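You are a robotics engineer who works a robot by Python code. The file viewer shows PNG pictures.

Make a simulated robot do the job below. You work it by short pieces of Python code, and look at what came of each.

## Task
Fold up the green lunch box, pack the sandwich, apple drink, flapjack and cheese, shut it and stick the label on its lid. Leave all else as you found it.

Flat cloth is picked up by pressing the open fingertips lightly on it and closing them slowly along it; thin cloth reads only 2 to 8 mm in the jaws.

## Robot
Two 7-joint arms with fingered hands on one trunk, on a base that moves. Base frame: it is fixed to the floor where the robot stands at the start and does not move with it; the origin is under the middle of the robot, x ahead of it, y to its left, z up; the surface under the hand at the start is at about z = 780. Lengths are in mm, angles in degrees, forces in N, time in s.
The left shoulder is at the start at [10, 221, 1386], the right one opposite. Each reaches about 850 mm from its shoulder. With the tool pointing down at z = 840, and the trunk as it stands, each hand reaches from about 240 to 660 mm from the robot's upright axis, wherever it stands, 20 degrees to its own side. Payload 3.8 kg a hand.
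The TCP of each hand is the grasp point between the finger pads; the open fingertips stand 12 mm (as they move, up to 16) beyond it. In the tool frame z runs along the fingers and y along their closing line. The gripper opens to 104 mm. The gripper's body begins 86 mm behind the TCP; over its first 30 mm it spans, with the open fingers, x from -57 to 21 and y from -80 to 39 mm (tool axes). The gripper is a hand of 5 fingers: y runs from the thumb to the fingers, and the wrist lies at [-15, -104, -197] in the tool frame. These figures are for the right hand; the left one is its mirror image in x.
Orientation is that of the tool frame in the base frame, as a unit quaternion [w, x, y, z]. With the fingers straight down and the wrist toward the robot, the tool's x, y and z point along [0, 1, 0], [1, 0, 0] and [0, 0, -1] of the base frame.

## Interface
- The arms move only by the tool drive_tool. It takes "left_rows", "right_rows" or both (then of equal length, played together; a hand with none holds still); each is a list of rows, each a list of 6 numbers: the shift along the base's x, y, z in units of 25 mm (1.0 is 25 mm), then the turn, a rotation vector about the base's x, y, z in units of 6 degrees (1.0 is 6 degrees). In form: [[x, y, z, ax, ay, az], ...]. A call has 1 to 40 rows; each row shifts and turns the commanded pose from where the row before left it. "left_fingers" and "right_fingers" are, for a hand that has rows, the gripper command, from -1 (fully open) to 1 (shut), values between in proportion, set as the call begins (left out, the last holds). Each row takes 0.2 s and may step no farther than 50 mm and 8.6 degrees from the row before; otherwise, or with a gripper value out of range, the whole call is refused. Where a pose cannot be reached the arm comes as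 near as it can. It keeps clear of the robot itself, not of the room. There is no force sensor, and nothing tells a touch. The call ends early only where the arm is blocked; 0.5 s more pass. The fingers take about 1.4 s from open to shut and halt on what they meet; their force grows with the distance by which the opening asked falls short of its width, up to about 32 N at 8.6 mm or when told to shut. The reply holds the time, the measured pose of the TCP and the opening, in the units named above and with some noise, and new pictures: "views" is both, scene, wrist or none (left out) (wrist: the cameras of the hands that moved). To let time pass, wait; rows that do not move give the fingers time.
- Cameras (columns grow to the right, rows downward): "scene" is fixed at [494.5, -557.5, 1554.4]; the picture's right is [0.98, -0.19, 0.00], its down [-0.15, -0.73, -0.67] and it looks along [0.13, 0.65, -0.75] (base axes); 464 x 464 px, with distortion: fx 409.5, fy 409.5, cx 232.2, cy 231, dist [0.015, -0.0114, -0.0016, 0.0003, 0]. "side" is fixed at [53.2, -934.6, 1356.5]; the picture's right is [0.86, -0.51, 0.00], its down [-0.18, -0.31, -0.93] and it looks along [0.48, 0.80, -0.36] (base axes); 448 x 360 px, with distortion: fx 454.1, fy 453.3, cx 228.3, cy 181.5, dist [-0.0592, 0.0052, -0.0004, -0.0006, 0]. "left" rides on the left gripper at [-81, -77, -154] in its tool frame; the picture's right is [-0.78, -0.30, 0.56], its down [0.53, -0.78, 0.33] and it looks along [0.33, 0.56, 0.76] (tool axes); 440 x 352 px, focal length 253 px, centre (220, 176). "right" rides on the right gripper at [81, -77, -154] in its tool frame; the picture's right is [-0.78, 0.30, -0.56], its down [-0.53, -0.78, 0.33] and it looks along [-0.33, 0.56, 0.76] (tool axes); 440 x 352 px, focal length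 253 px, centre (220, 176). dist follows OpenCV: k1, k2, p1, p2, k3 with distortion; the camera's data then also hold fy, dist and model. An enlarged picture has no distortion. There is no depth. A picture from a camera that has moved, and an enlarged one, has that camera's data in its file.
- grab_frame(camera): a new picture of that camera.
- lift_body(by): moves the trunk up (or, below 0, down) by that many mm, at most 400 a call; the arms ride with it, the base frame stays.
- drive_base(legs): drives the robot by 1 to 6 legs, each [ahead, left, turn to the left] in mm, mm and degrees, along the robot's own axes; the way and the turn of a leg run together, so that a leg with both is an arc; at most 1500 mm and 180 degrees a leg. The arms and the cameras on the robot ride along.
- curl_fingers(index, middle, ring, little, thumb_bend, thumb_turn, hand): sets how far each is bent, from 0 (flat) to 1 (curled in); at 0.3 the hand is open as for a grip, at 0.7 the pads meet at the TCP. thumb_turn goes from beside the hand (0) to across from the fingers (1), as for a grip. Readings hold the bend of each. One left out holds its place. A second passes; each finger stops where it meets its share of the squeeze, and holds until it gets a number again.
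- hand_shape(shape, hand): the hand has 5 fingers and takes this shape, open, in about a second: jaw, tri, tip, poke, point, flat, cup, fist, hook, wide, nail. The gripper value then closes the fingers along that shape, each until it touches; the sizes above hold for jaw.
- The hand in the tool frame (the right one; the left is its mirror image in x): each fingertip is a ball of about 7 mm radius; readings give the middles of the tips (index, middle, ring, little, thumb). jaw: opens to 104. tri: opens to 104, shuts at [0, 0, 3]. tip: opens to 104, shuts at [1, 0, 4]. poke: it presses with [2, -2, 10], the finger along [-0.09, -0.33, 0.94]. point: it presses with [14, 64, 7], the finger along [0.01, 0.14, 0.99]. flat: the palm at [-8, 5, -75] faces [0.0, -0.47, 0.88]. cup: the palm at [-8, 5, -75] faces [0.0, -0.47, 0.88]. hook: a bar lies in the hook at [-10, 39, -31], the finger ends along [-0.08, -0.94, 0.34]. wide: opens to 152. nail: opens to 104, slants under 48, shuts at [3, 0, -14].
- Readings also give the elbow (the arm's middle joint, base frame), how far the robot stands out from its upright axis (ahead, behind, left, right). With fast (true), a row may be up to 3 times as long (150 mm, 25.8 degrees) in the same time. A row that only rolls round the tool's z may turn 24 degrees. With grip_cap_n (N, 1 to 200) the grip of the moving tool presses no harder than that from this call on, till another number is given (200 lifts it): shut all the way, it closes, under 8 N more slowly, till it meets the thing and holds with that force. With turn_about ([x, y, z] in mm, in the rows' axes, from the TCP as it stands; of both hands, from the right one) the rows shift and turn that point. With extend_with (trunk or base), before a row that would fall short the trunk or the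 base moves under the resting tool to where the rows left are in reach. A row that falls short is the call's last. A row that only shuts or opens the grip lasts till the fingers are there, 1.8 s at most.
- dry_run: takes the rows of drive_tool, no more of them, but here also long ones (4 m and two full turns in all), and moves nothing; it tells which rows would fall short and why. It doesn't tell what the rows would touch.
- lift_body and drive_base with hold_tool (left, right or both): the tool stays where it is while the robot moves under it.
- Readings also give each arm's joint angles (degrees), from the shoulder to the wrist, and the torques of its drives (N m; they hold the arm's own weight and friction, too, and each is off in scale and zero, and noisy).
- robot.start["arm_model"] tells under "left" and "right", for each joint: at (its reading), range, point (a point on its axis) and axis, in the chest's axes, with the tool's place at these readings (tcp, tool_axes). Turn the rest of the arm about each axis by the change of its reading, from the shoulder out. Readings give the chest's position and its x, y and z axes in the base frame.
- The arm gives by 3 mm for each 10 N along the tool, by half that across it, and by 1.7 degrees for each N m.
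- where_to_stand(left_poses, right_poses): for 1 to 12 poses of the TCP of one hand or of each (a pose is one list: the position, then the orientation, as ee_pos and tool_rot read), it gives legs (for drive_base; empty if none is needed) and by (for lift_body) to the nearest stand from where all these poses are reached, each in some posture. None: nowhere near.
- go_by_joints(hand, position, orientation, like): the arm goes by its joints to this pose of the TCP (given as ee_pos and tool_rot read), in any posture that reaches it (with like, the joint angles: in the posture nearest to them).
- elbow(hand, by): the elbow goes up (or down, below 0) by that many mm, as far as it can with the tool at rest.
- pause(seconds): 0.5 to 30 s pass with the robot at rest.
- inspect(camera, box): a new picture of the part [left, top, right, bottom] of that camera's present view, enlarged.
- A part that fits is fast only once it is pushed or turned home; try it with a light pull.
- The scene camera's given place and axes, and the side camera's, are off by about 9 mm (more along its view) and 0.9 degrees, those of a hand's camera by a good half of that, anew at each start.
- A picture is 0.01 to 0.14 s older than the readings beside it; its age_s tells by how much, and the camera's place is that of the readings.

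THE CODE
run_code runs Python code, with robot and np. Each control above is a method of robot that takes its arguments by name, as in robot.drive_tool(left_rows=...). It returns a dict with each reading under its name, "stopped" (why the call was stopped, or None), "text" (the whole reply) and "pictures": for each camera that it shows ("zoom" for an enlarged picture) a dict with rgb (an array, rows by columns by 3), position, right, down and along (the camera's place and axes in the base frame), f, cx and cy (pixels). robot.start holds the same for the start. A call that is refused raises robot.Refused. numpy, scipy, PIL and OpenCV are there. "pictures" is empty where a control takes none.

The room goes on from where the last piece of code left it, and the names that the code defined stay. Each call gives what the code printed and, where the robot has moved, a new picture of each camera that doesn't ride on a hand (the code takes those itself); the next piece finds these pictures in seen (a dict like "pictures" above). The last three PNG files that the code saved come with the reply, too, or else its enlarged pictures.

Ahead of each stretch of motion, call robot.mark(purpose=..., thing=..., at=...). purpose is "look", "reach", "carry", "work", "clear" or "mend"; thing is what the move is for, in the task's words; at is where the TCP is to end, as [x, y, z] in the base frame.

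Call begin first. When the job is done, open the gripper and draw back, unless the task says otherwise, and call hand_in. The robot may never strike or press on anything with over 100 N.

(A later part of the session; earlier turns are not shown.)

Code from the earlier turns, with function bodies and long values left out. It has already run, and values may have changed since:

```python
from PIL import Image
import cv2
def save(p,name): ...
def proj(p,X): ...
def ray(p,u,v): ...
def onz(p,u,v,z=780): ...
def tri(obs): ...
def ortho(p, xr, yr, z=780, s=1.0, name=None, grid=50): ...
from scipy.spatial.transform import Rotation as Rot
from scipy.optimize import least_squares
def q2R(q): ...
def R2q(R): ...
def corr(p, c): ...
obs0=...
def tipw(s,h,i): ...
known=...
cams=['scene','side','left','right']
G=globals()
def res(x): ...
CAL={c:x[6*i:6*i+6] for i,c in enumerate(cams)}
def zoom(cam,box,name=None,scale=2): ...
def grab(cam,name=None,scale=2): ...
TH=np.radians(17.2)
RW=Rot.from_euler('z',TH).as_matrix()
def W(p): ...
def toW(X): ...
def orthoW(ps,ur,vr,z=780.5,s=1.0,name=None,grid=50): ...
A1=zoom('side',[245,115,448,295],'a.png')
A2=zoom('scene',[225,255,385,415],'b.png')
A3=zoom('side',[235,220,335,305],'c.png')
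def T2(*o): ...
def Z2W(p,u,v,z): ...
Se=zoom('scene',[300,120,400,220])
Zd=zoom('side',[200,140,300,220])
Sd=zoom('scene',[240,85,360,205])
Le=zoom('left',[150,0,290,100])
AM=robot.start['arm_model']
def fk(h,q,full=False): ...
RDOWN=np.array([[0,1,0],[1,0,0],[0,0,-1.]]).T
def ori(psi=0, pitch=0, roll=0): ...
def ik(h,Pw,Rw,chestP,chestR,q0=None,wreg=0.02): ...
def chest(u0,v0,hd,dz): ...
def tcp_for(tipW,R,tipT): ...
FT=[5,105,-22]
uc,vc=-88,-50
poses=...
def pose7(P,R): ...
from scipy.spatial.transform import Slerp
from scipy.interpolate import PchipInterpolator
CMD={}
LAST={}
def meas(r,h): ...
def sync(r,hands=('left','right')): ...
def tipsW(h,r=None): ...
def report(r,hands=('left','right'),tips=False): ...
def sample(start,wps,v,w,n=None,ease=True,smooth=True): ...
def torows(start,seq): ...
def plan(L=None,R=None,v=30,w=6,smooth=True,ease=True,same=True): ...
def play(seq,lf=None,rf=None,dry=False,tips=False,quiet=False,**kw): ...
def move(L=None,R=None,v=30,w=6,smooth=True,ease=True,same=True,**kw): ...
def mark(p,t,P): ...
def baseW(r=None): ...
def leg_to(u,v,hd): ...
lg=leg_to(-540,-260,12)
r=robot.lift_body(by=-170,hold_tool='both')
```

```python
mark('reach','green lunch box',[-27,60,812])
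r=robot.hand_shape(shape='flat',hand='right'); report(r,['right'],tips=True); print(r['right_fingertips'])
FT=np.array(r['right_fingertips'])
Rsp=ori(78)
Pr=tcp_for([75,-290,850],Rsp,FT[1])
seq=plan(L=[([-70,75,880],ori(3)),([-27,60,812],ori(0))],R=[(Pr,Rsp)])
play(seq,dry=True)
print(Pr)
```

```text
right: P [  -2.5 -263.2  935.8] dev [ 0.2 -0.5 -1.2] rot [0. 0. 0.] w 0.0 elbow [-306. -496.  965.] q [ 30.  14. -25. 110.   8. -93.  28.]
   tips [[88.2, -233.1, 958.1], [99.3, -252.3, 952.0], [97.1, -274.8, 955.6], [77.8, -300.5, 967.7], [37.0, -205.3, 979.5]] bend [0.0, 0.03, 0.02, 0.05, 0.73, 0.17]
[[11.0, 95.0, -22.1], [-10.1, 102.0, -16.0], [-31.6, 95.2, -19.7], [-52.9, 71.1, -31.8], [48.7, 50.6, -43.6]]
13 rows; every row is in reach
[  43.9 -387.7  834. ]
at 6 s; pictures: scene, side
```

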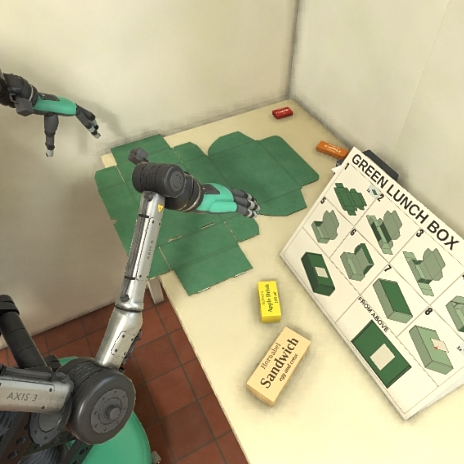

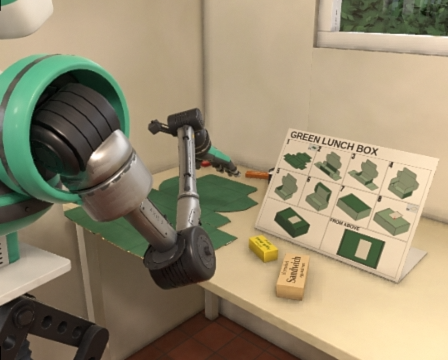

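```python
r=play(seq,lf=-0.45,tips=True); print(r['left_fingertips'])
L1=grab('left','a.png'); R1=grab('right','b.png')
orthoW([L1,R1],(-200,420),(-420,320),s=1.3,name='c.png');
```

```text
left: P [-28.7  60.  810.1] dev [-1.7 -0.  -1.9] rot [-0.1 -0.1  0. ] w 77.2 elbow [-459.   83.  962.] q [ 24.  21. -16.  90.  23. -66.   4.]
   tips [[16.3, 54.2, 806.6], [16.2, 71.5, 806.3], [16.3, 87.0, 810.1], [18.6, 102.8, 824.7], [-73.7, 59.3, 807.1]] bend [0.41, 0.41, 0.41, 0.41, 0.4, 0.99]
right: P [  41.6 -388.8  833.3] dev [-2.3 -1.1 -0.7] rot [ 0.1 -0.  -0.2] w 0.0 elbow [-283. -579. 1007.] q [ 35.  31. -17.  74.  68. -79. -61.]
   tips [[50.4, -296.6, 855.0], [74.9, -288.1, 852.4], [94.3, -299.5, 857.4], [110.1, -329.1, 865.5], [12.6, -324.7, 879.8]] bend [0.01, 0.0, 0.0, 0.03, 0.7, 0.0]
[[-5.8, 44.9, 3.6], [11.5, 44.9, 3.8], [27.0, 45.0, 0.0], [42.8, 47.3, -14.6], [-0.6, -45.1, 2.9]]
at 10 s; pictures: scene, side, a.png, b.png, c.png
```

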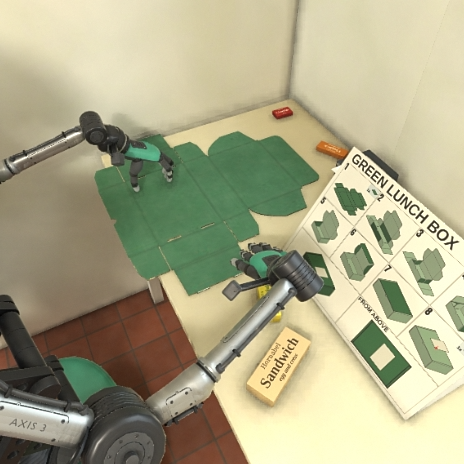

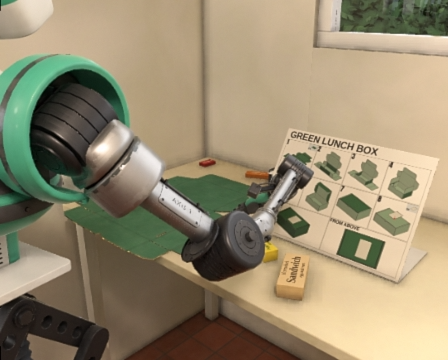

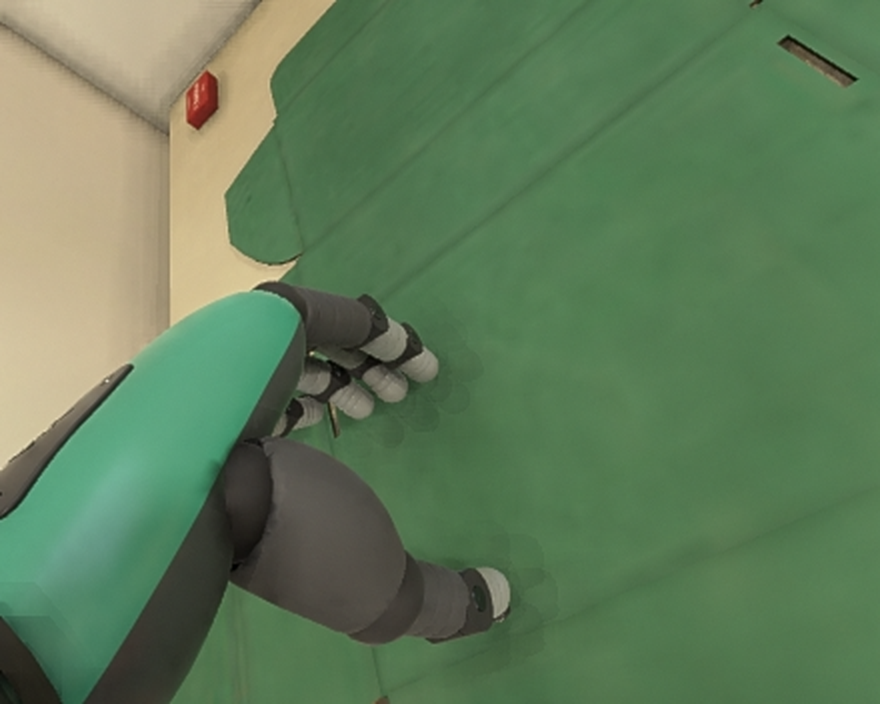

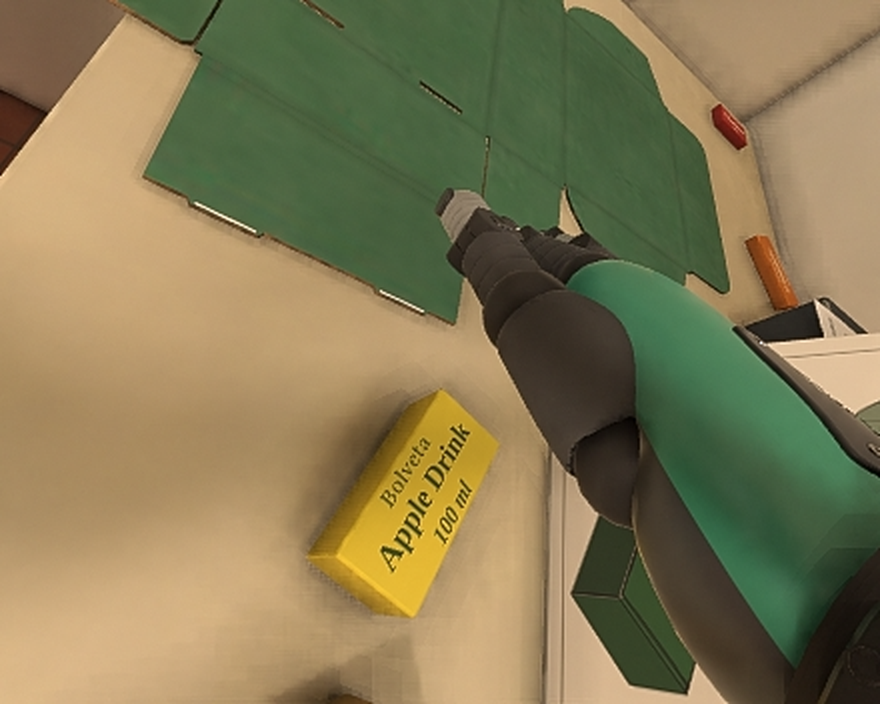

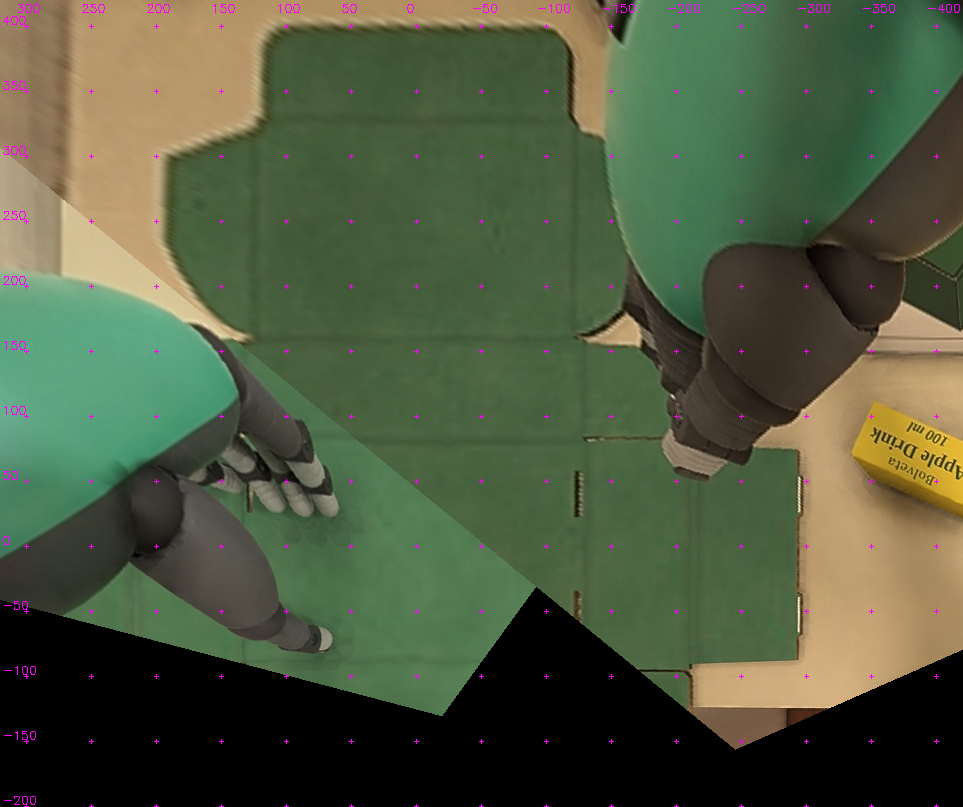

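```python
sync(LAST)
def zraw(cam,box,name=None):
    p=robot.inspect(camera=cam,box=box)['pictures']['zoom']; p=dict(p); p['cam']=cam
    if name:
        im=Image.fromarray(np.asarray(p['rgb']).astype(np.uint8)); im.resize((im.width*2,im.height*2),Image.LANCZOS).save(name)
    return p
Rc=zraw('right',[50,0,260,168],'a.png'); Lc=zraw('left',[300,0,440,112],'b.png'); Sf=zraw('scene',[100,130,200,230],'c.png')
st1=dict(LAST)
```

```text
at 10 s; pictures: a.png, b.png, c.png
```

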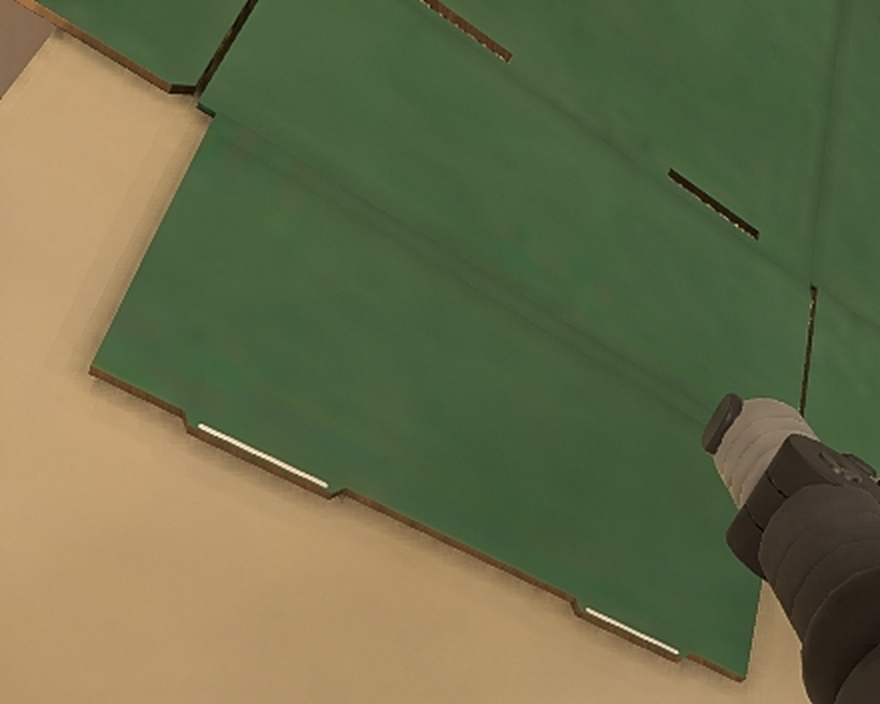

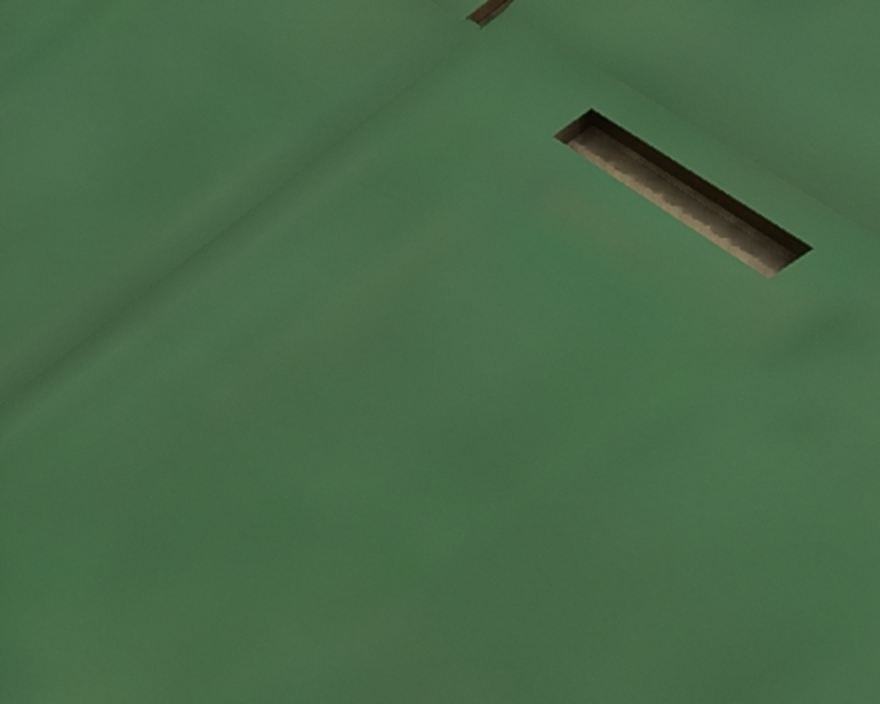

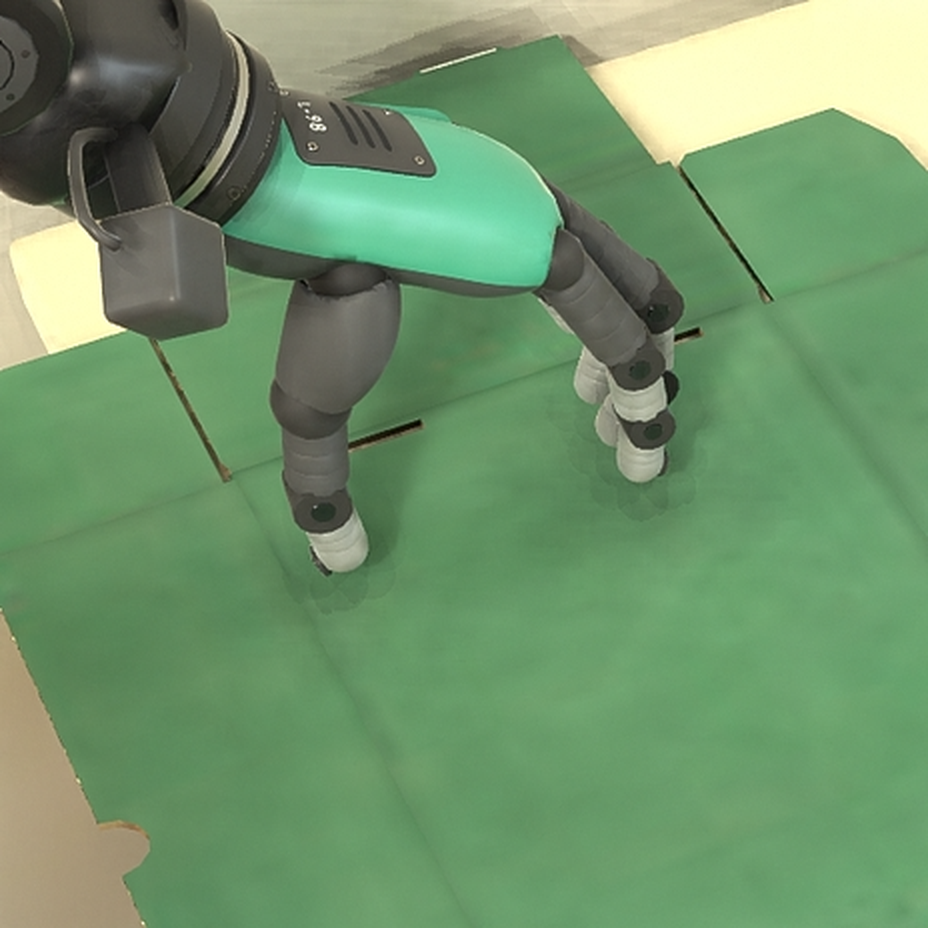

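```python
# Sd, Le were re-taken with the correction applied: undo by re-taking is not possible, so invert it
def uncorr(p,c):
    M2=np.stack([p['right'],p['down'],p['along']],1); M=M2@Rot.from_rotvec(np.radians(c[3:])).as_matrix().T
    q=dict(p); q['position']=p['position']-M@c[:3]; q['right'],q['down'],q['along']=M.T; return q
Sd=uncorr(Sd,CAL['scene']); Le=uncorr(Le,CAL['left'])
obs0['P4']+=[('Rc',814,287),('Lc',474,23)]
obs0['P5']+=[('Rc',92,365)]; obs0['P6']+=[('Rc',745,678)]
obs0['P16']=[('Lc',573,122),('La',355,487),('Rc',758,235),('Zc',449,236),('Sa',102,378)]
obs0['P17']=[('Lc',793,263),('La',482,545),('Rc',670,173),('Zc',383,264)]
obs0['P1']+=[('Sf',228,480)]; obs0['P2']+=[('Sf',769,301)]
known+=[(tipw(st1,'left',4),[('Sf',341,545)]),(tipw(st1,'left',0),[('Sf',640,459)])]
names=list(obs0)
x0=np.zeros(25+2*len(names)); x0[24]=781
for j,n in enumerate(names):
    im,u,v=obs0[n][0]; x0[25+2*j:27+2*j]=onz(G[im],u/2,v/2,781)[:2]
sol=least_squares(res,x0); x=sol.x
CAL={c:x[6*i:6*i+6] for i,c in enumerate(cams)}
print(CAL,x[24],np.sqrt(np.mean(sol.fun**2)))
PT={n:x[25+2*j:27+2*j] for j,n in enumerate(names)}
for n in PT: print(n,toW(np.r_[PT[n],0])[:2],end='; ')
print(); print(sol.fun)
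```

```text
{'scene': array([ 3.4, -0.4,  3. , -0.6, -0.6,  0. ]), 'side': array([ 1.1, -1.8, -0.5,  0.3,  0.5,  0.1]), 'left': array([ 0.4, -7. , -2.3, -0.1,  0.2,  0.7]), 'right': array([ 3. , -0.2,  3.7, -0.1,  0.4,  0.5])} 783.0878813888876 0.6147103839917811
P1 [-89.6 129.3]; P2 [ 86.7 128.1]; P3 [ -91.2 -134.1]; P4 [  85.5 -133.9]; P5 [ -83.9 -295.5]; P6 [  76.6 -296.6]; P7 [ 142.8 -215.6]; P8 [ 235.7 -194.7]; P9 [ 299.  -194.8]; P10 [ 330.2 -127.1]; P11 [ 163.6 -126.8]; P12 [-148.4 -213.2]; P14 [ 61.1 123.6]; P15 [ 26.8 124.5]; P16 [  60.6 -129.6]; P17 [  25.2 -129.7]; 
[-0.8  0.5 -0.2 -0.2  0.5  1.1  0.1 -0.8 -0.   0.3 -0.2  0.2  0.3  0.7 -0.1 -0.5  0.1  0.4 -0.1 -0.4 -0.  -0.5 -0.4 -0.8 -0.6 -0.5 -0.7 -0.4  0.9 -0.8  0.9
 -1.  -0.1  0.5 -0.5 -0.1 -0.   0.2  0.2  0.5 -0.1  0.3 -0.2  0.3 -0.3 -0.1 -0.2  0.   0.9  0.5  0.5 -0.8  0.2  0.1 -0.4  0.5  0.1 -0.1 -0.4  0.1  0.  -0.6
 -0.1  1.3  0.1  0.2  0.1  0.7  0.1  0.1  0.4  0.4  0.6 -0.4 -0.2 -0.4  0.  -0.7  0.2 -0.2  1.1  0.4 -1.3 -0.5  0.6 -0.7 -0.4  0.6 -0.5 -0.6  0.2  0.5 -0.4
 -0.1  0.9 -0.3 -0.2  0.2 -0.1  0.2  0.3  0.1  0.2  0.7 -0.2  0.   0.3  0.7  0.1 -0.3 -0.4  0.5 -0.2 -0.1 -0.5 -0.  -0.4  0.2 -0.1  1.1 -0.3  0.7  1.5 -1.3
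 -1.4 -2.6 -0.2 -0.1 -0.4 -0.8  0.3  0.5  0.7 -0.1 -0.1  0.4  0.5 -0.7  0.1  0.3  0.2 -0.6  0.3 -1.2  0.6 -0.1  0.5 -1.1 -0.9  0.   0.2 -0.3 -0.1  0.5  0.8
  0.1  0.1 -2.  -0.7 -0.2  0.4  1.9  0.9 -0.1  1.  -0.2  1.3  1.5  0. ]
at 10 s; pictures: none, as the robot has not moved
```

```python
mark('reach','green lunch box',[-28,60,789.5])
r=move(L=[([-28,60,789.5],ori(0))],v=8,tips=True); print(r['left_joint torques'], st1['left_joint torques'], r['left_fingertips'])
```

```text
left: P [-27.   60.5 795.4] dev [1.  0.5 5.9] rot [-0.1 -0.4  0. ] w 76.6 elbow [-459.   79.  961.] q [ 23.  20. -16.  87.  22. -63.   3.]
   tips [[17.9, 54.7, 792.1], [17.9, 72.0, 791.9], [18.0, 87.5, 795.6], [20.1, 103.4, 810.2], [-72.1, 59.9, 792.2]] bend [0.41, 0.41, 0.41, 0.41, 0.4, 0.99]
[6.23, 1.12, 1.49, 2.19, 0.13, -0.13, -0.11] [9.41, 1.71, 3.26, 5.91, 0.07, 0.58, 0.0] [[-5.8, 44.9, 3.6], [11.5, 44.9, 3.8], [27.0, 45.0, 0.0], [42.8, 47.3, -14.6], [-0.6, -45.1, 2.9]]
at 11 s; pictures: scene, side
```

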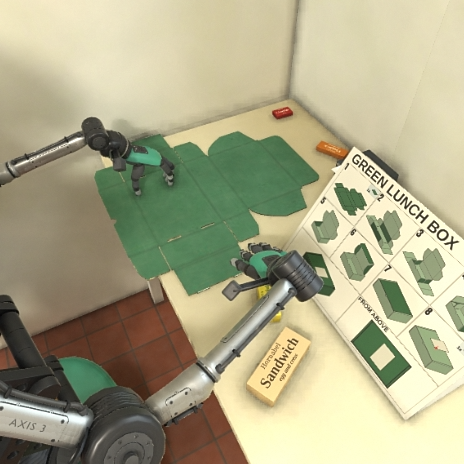

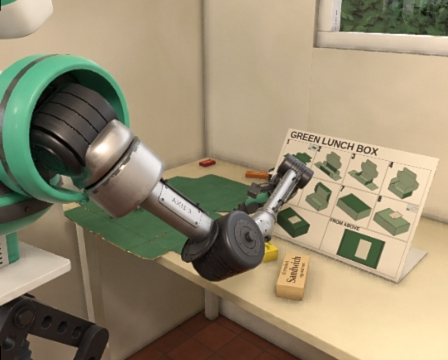

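```python
mark('carry','green lunch box',[-114,13,789.5])
r=move(L=[([-114,13,789.5],ori(0))],v=16,tips=True); print(r['left_joint torques'])
ps=[grab('scene')]+[zoom('scene',[a,b,a+130,b+130]) for a in (60,180) for b in (110,220)]
orthoW(ps,(-300,420),(-450,320),z=783.5,s=1.2,name='a.png'); grab('right','b.png');
```

```text
left: P [-113.3   13.9  795.6] dev [0.7 0.9 6.1] rot [ 0.  -0.4  0. ] w 72.9 elbow [-539.   75.  942.] q [  6.  23. -16. 109.  16. -67.  11.]
   tips [[-69.1, 8.5, 791.8], [-67.4, 26.1, 792.3], [-68.4, 41.0, 795.9], [-66.2, 56.8, 810.6], [-155.2, 15.5, 792.9]] bend [0.42, 0.4, 0.41, 0.41, 0.43, 1.0]
[3.17, 1.2, 0.82, 3.37, 0.41, -0.39, 0.0]
at 13 s; pictures: scene, side, a.png, b.png
```

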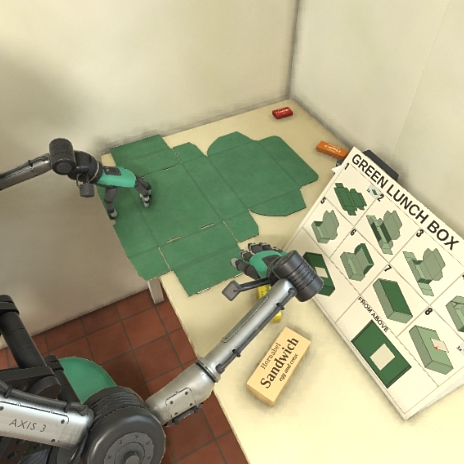

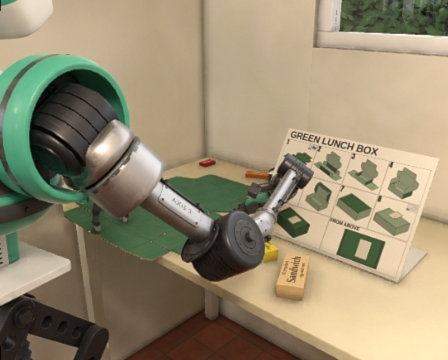

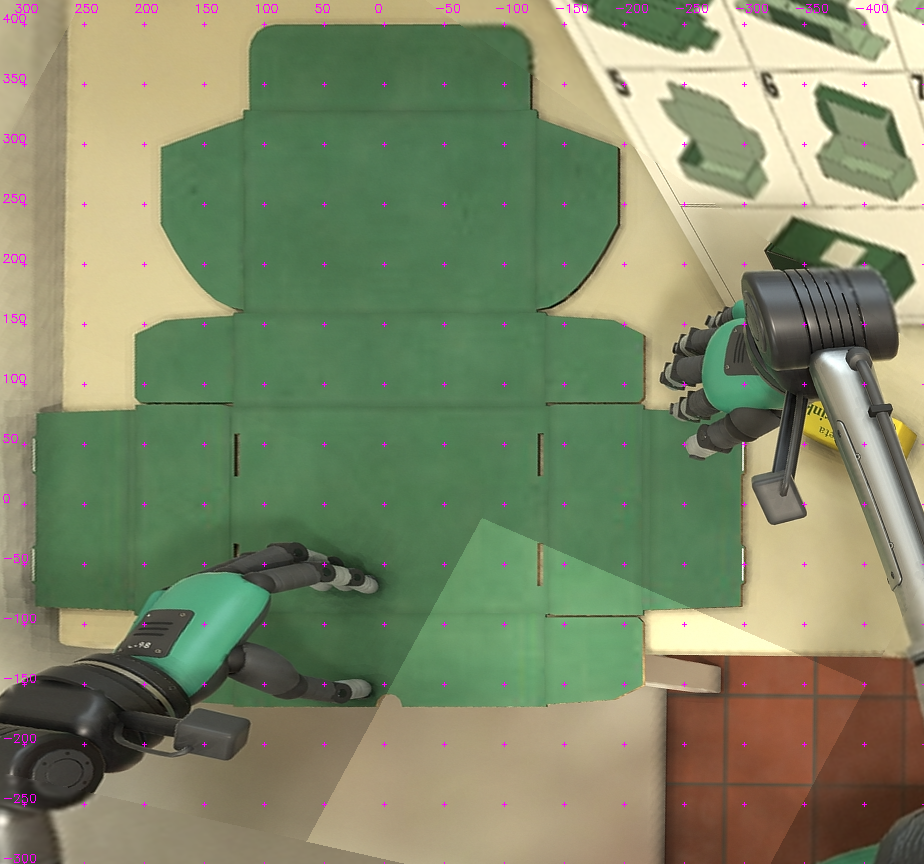

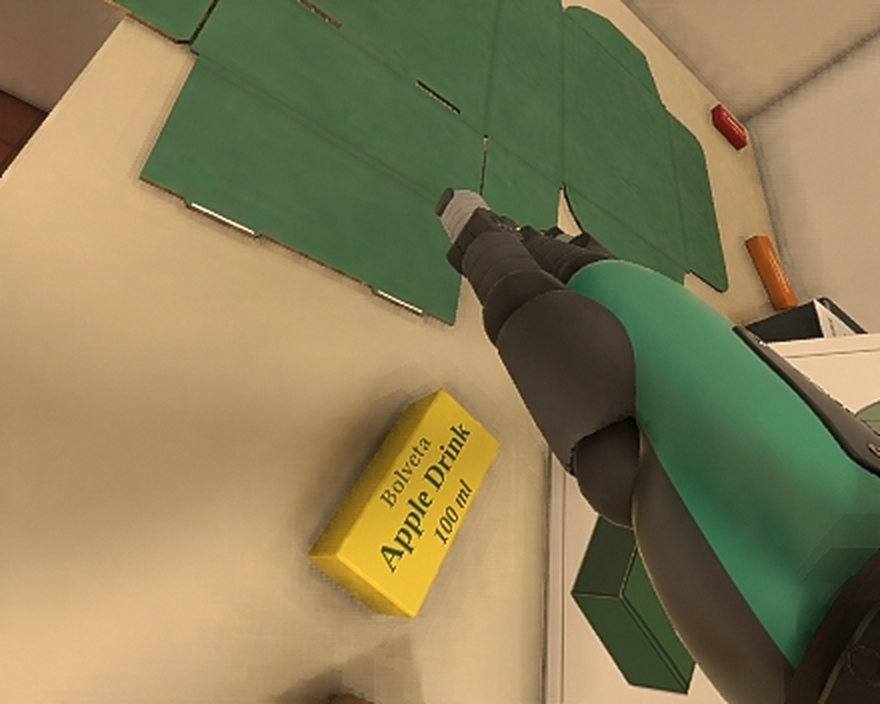

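```python
TL=np.array([-0.3,-59,2.2]); FT=np.array(LAST['right_fingertips'])
def thumbL(u,z,p,v=22): R=ori(0,p); return (tcp_for([u,v,z],R,TL),R)
Lw=[([-122,16,815],ori(0,8)),thumbL(-200,790,32),thumbL(-190,769,53),thumbL(-168,768,55)]
Rw=[(tcp_for([20,-150,835],Rsp,FT[1]),Rsp),(tcp_for([0,-92,803],Rsp,FT[1]),Rsp),(tcp_for([0,-88,785.5],Rsp,FT[1]),Rsp,8)]
seq=plan(L=Lw,R=Rw,v=25); play(seq,dry=True)
Cf=np.array([-91,782.5])
def arcF(th,r,off=10): 
    t=np.radians(th); return Cf+r*np.array([-np.cos(t),np.sin(t)])+off*np.array([-np.sin(t),-np.cos(t)])
arc=[thumbL(*arcF(th,r),p) for th,r,p in [(8,74,55),(22,69,55),(40,63,52),(60,61,39),(80,60,23),(100,60,10),(120,60,3)]]
play(plan(L=Lw+arc,R=Rw,v=25,same=False),dry=True);
```

```text
13 rows; every row is in reach
22 rows; every row is in reach
at 13 s; pictures: scene, side
```

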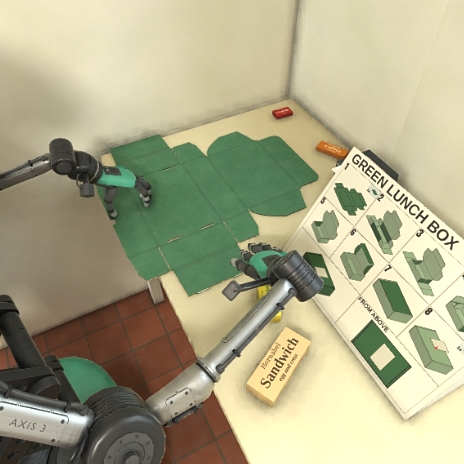

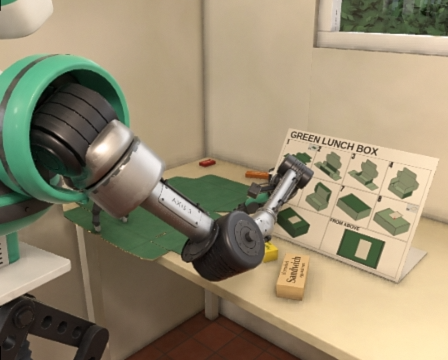

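```python
mark('reach','front wall of the lunch box',Lw[-1][0])
r=play(seq,lf=-1,tips=True); print(r['right_joint torques'],r['right_fingertips'])
zoom('side',[40,150,240,310],'a.png'); grab('left','b.png');
```

```text
left: P [-136.3   22.3  818.2] dev [-0.3  0.   0.6] rot [ 0.3  0.1 -0. ] w 98.1 elbow [-671.   15.  947.] q [-23.  16.  -5. 106.   2.  15.   9.]
   tips [[-100.7, 15.9, 863.8], [-98.8, 33.4, 864.2], [-101.9, 50.0, 867.6], [-119.1, 65.2, 875.9], [-169.9, 23.3, 768.7]] bend [0.3, 0.3, 0.3, 0.3, 0.34, 0.98]
right: P [ -32.2 -188.2  767.8] dev [0.9 0.6 1.2] rot [0.4 0.  0.1] w 0.0 elbow [-303. -490.  969.] q [ 31.  14. -32.  77.  50. -66. -44.]
   tips [[-23.7, -93.9, 789.2], [1.1, -86.3, 789.2], [20.1, -98.8, 792.2], [36.1, -128.4, 800.1], [-61.4, -124.5, 814.6]] bend [0.01, 0.0, 0.0, 0.03, 0.7, 0.0]
[11.1, -0.99, 2.58, 6.04, 0.41, 0.42, -0.1] [[11.2, 94.1, -20.8], [-11.5, 106.7, -20.8], [-32.7, 98.4, -23.9], [-54.4, 72.8, -32.0], [41.8, 56.6, -46.4]]
at 16 s; pictures: scene, side, a.png, b.png
```

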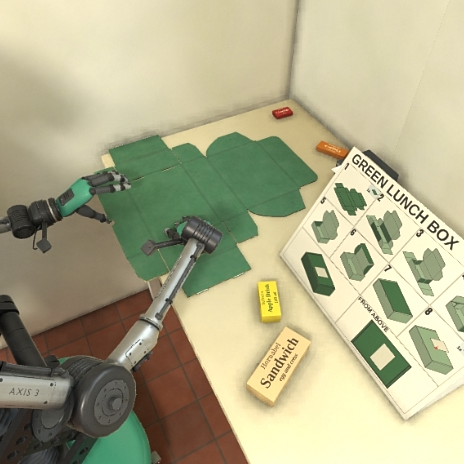

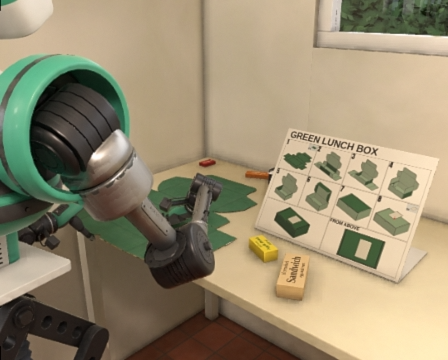

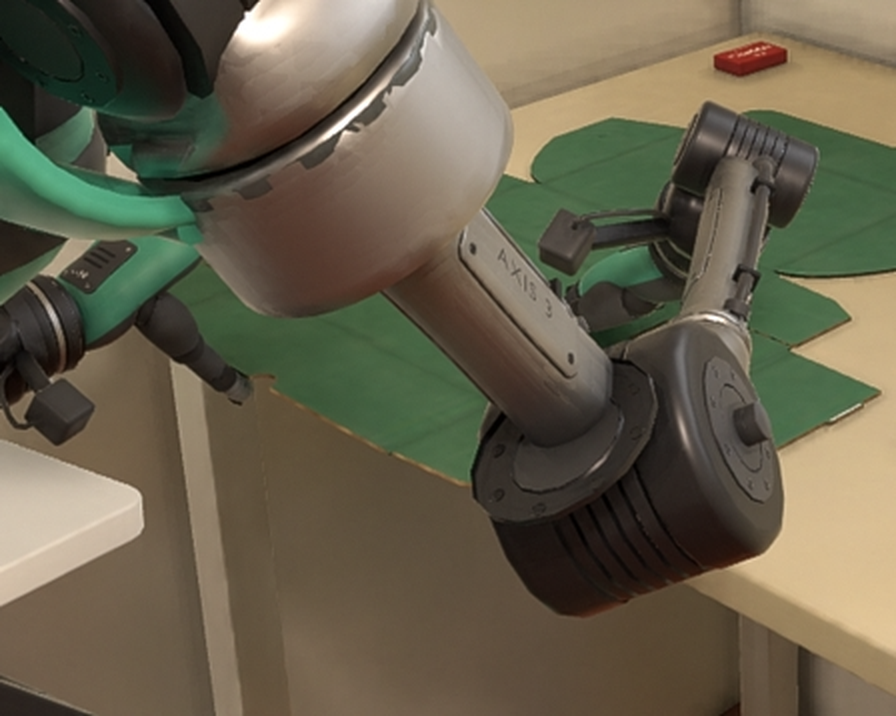

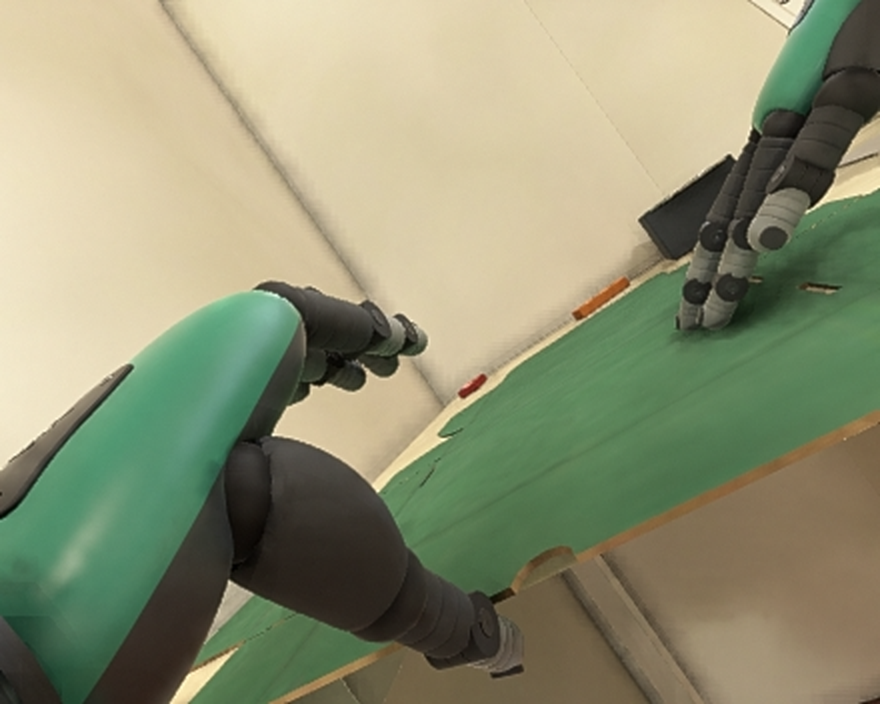

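```python
arc=[thumbL(*arcF(th,r),p,28) for th,r,p in [(0,76,55),(8,74,55),(22,69,55),(40,63,52),(60,61,39),(80,60,23),(100,60,10),(120,60,3)]]
mark('work','front wall of the lunch box',arc[-1][0])
Pr,_=CMD['right']
r=move(L=arc[:5],R=[(Pr+[0,0,-5],Rsp)],v=10,same=False,tips=True); print(r['right_joint torques'],r['right_fingertips'],r['left_joint torques'])
zoom('scene',[70,130,270,330],'a.png'); grab('left','b.png'); grab('right','c.png');
```

```text
left: P [-88.   31.1 870.1] dev [-2.3  2.8  0.9] rot [ 0.1  0.4 -0.1] w 94.8 elbow [-622.   62.  943.] q [-11.  23.  -8. 117.   7. -22.  13.]
   tips [[-41.1, 24.8, 903.9], [-39.2, 42.3, 903.7], [-41.2, 58.9, 907.8], [-55.3, 74.2, 920.5], [-134.8, 30.2, 832.5]] bend [0.3, 0.3, 0.3, 0.3, 0.38, 0.97]
right: P [ -29.9 -185.6  766.5] dev [3.2 3.3 4.9] rot [ 1.5 -0.6 -0.8] w 0.0 elbow [-304. -489.  966.] q [ 31.  14. -32.  77.  50. -64. -44.]
   tips [[-21.2, -90.0, 793.4], [5.6, -85.6, 788.9], [23.5, -98.1, 793.9], [39.0, -127.3, 801.4], [-58.6, -122.3, 814.2]] bend [0.0, 0.0, 0.0, 0.03, 0.7, 0.0]
[6.22, 0.01, -0.53, 3.74, 0.06, -1.71, -0.3] [[12.6, 95.8, -24.3], [-12.5, 105.9, -19.4], [-32.8, 97.9, -24.5], [-54.4, 73.1, -32.6], [41.8, 56.6, -46.4]] [6.33, 1.44, 2.2, 8.0, 0.22, 1.56, 0.14]
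at 20 s; pictures: scene, side, a.png, b.png, c.png
```

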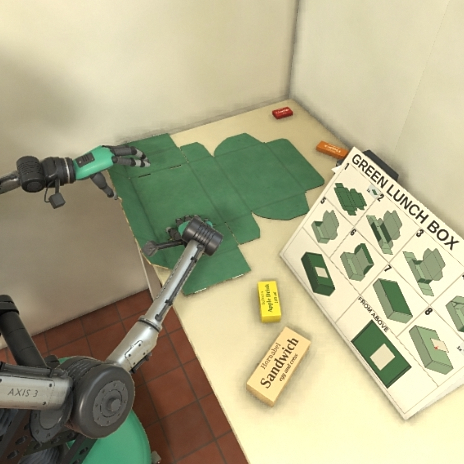

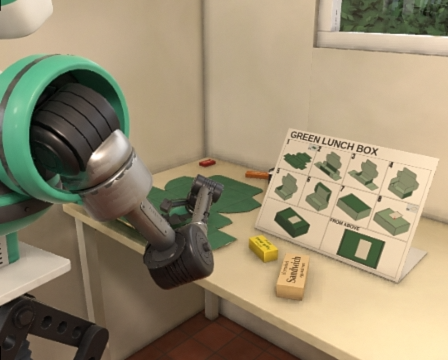

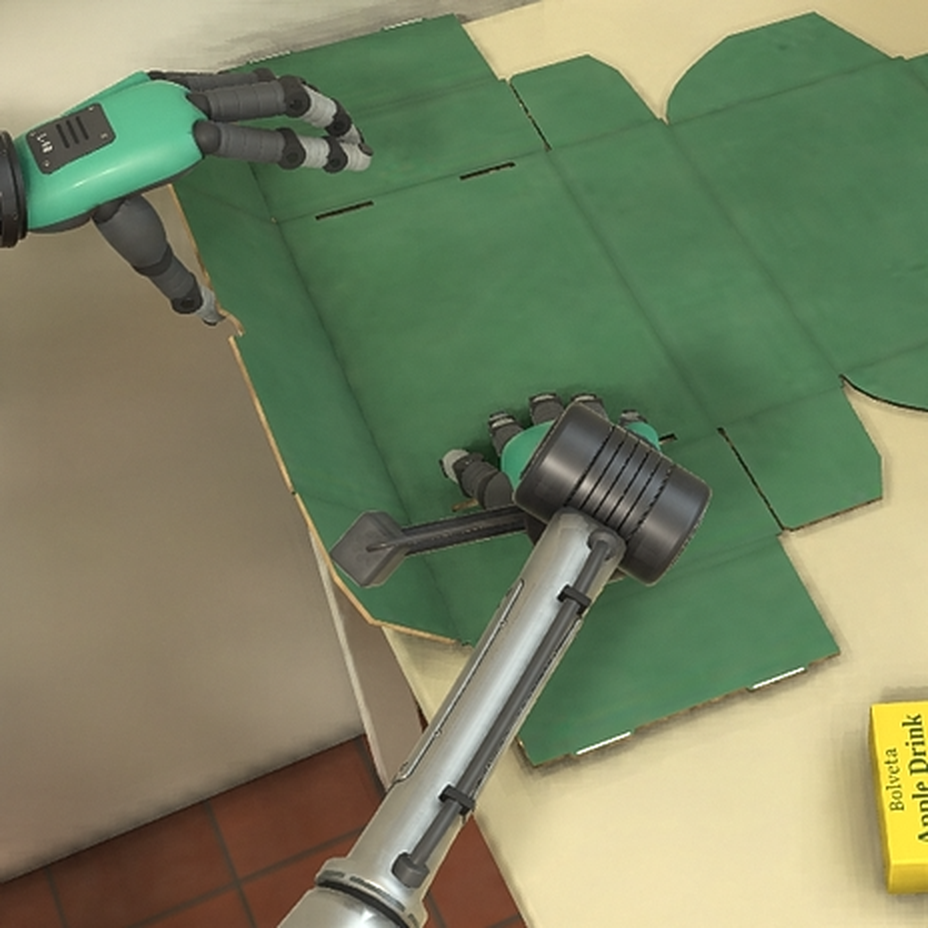

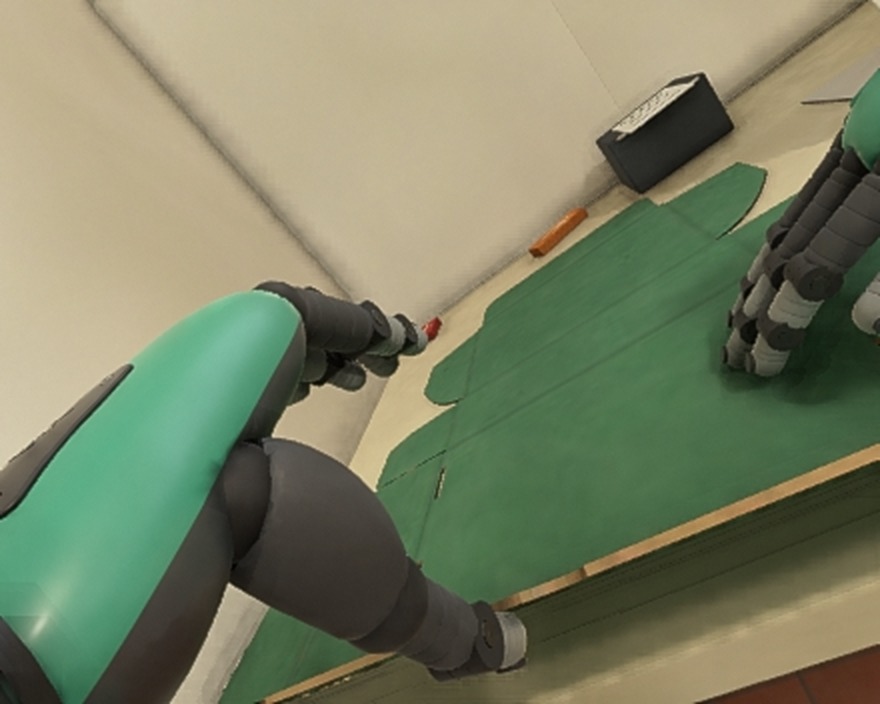

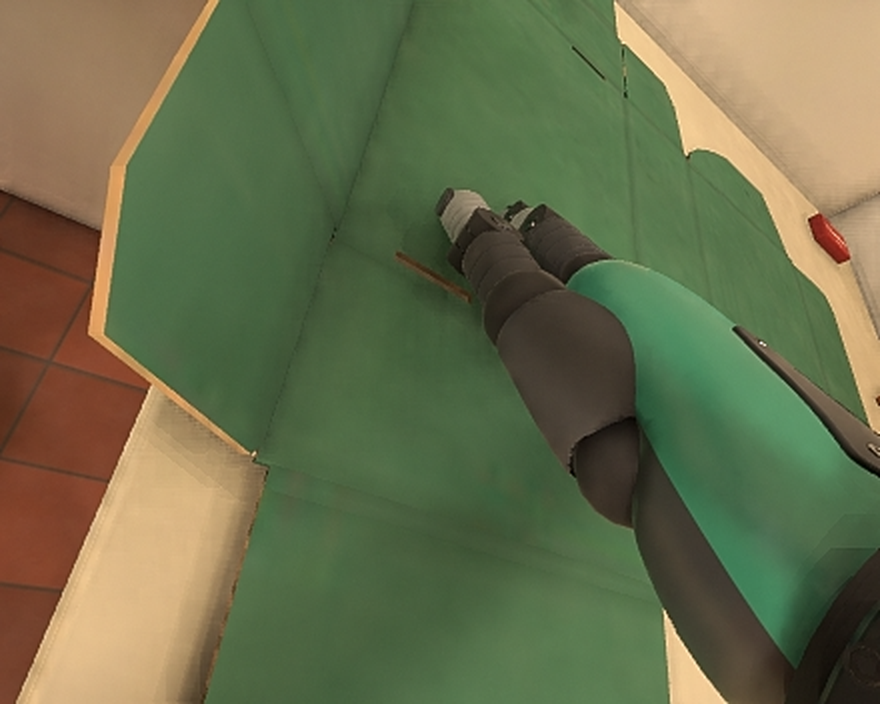

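```python
HZ=-1.5
def mir(P): return [(a,-b) for a,b in P]
earF=[(-90,131),(-90,207),(-94,212),(-147,212),(-158,187),(-163,131)]
earB=[(-a,b) for a,b in earF]
dust=[(167,122),(172,140),(185,156),(210,176),(240,191),(304,191),(328,122)]
inner=[(-82,218),(-81,294),(-62,294),(-60,297),(-31,297),(-29,294),(29,294),(31,297),(60,297),(62,294),(81,294),(82,218)]
PAN={ # name: parent, hinge point, axis, polygon
'floor':(None,None,None,[(-87.5,-134),(-87.5,134),(87.5,134),(87.5,-134)]),
'F':('floor',(-87.5,0),(0,1,0),[(-87.5,-131),(-165,-131),(-165,-12),(-155,0),(-165,12),(-165,131),(-87.5,131)]),
'B':('floor',(87.5,0),(0,-1,0),[(87.5,-131),(166,-131),(166,131),(87.5,131)]),
'eFL':('F',(0,131),(1,0,0),earF),'eFR':('F',(0,-131),(-1,0,0),mir(earF)),
'eBL':('B',(0,131),(1,0,0),earB),'eBR':('B',(0,-131),(-1,0,0),mir(earB)),
'lid':('B',(166,0),(0,-1,0),[(166,-122),(335,-122),(335,122),(166,122)]),
'dL':('lid',(0,122),(1,0,0),dust),'dR':('lid',(0,-122),(-1,0,0),mir(dust)),
'T':('lid',(335,0),(0,-1,0),[(335,-118),(388,-118),(402,-112),(408,-98),(408,98),(402,112),(388,118),(335,118)]),
'oL':('floor',(0,134),(1,0,0),[(-87,134),(-87,211),(87,211),(87,134)]),'oR':('floor',(0,-134),(-1,0,0),mir([(-87,134),(-87,211),(87,211),(87,134)])),
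'sL':('oL',(0,211),(1,0,0),[(-82,211),(-82,218),(82,218),(82,211)]),'sR':('oR',(0,-211),(-1,0,0),mir([(-82,211),(-82,218),(82,218),(82,211)])),
'iL':('sL',(0,218),(1,0,0),inner),'iR':('sR',(0,-218),(-1,0,0),mir(inner))}
BX=dict(u=-4,v=-4,z=783,yaw=-0.2,pitch=0,roll=0,**{k:0 for k in PAN if k!='floor'})
def frames(b):
    R=Rot.from_euler('ZYX',[b['yaw'],b['pitch'],b['roll']],degrees=True).as_matrix(); Fm={'floor':(R,np.array([b['u'],b['v'],b['z']],float))}
    for k,(par,hp,ax,_) in PAN.items():
        if par is None: continue
        Rp,tp=Fm[par]; Rh=Rot.from_rotvec(np.radians(b[k])*np.array(ax,float)).as_matrix(); h=np.array([*hp,HZ])
        Fm[k]=(Rp@Rh,tp+Rp@(h-Rh@h))
    return Fm
def bp(b,k,pt):
    R,t=frames(b)[k]; pt=np.array(list(pt)+[0]*(3-len(pt)),float); return R@pt+t
SLOTS=[[(s*28,t*124.5),(s*63,t*124.5),(s*63,t*129.3),(s*28,t*129.3)] for s in(1,-1) for t in (1,-1)]
def overlay(p,b,name,scale=2,only=None,pts=()):
    im=np.array(Image.fromarray(np.asarray(p['rgb']).astype(np.uint8)).resize((p['rgb'].shape[1]*scale,p['rgb'].shape[0]*scale),Image.LANCZOS))
    Fm=frames(b)
    for k,poly in [(k,v[3]) for k,v in PAN.items()]+[('floor',s) for s in SLOTS]:
        if only and k not in only: continue
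        R,t=Fm[k]; P=np.array([[a,c,0] for a,c in poly],float)@R.T+t
        for i in range(len(P)):
            seg=P[i]+np.linspace(0,1,8)[:,None]*(P[(i+1)%len(P)]-P[i]); X=W(seg)
            ok=((X-p['position'])@p['along'])>15; uv=proj(p,X)*scale-0.5
            for j in range(7):
                if ok[j] and ok[j+1] and np.abs(uv[j:j+2]).max()<5000: cv2.line(im,tuple((uv[j]*16).astype(int)),tuple((uv[j+1]*16).astype(int)),(255,60,255),1,cv2.LINE_AA,4)
    for X in pts:
        uv=proj(p,W(X))[0]*scale; cv2.circle(im,tuple(uv.astype(int)),4,(255,255,0),1)
    Image.fromarray(im).save(name)
def fitbox(obs,free,b=None,prior=0.02):
    b=dict(b or BX); x0=np.array([b[k] for k in free],float)
    def f(x):
        bb=dict(b,**dict(zip(free,x))); Fm=frames(bb); out=[]
        for p,k,pt,u,v in obs:
            R,t=Fm[k]; X=W(R@np.array(list(pt)+[0]*(3-len(pt)),float)+t); d=(X-p['position'])@p['along']
            out+=list((proj(p,X)[0]-[u/2,v/2])*d/p['f'])
        return np.r_[out,prior*(x-x0)]
    s=least_squares(f,x0); b.update({k:float(round(a,1)) for k,a in zip(free,s.x)})
    print({k:b[k] for k in free},'res',s.fun[:-len(free)]); return b
pS=zoom('scene',[70,130,270,330]); pR=grab('right'); pL=grab('left')
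obs=[(pS,'floor',(88.3,131.3),549,149),(pS,'floor',(88.3,-131.3),721,430),(pS,'floor',(-28,127),372,204),(pS,'floor',(-63,127),317,217),(pS,'floor',(28,127),461,178),(pS,'floor',(63,127),514,165),
(pR,'floor',(-63,-127),399,255),(pR,'floor',(-28,-127),469,299),(pR,'floor',(-88.3,-131.3),334,235),(pR,'eFR',(-147,-212),106,333),(pR,'eFR',(-158,-187),126,168),(pS,'F',(-165,-131),297,493),(pS,'F',(-165,-12),233,337),
(pL,'floor',(88.3,131.3),445,452)]
BX=fitbox(obs,['u','v','z','yaw','pitch','roll','F','eFR'],dict(BX,F=45))
overlay(pS,BX,'a.png'); overlay(pR,BX,'b.png')
```

```text
{'u': 6.2, 'v': -3.6, 'z': 782.5, 'yaw': -3.3, 'pitch': 1.4, 'roll': 0.3, 'F': 46.0, 'eFR': 0.1} res [ 0.1  0.6 -0.7  0.5  0.7 -0.7  0.3  0.7 -0.4  0.6 -0.2 -0.4 -0.2  0.7  1.3  0.5 -0.2 -1.8 -0.4  0.1  0.6  0.4 -0.4  0.2  0.4  0.2 -1.1 -0. ]
at 22 s; pictures: a.png, b.png
```

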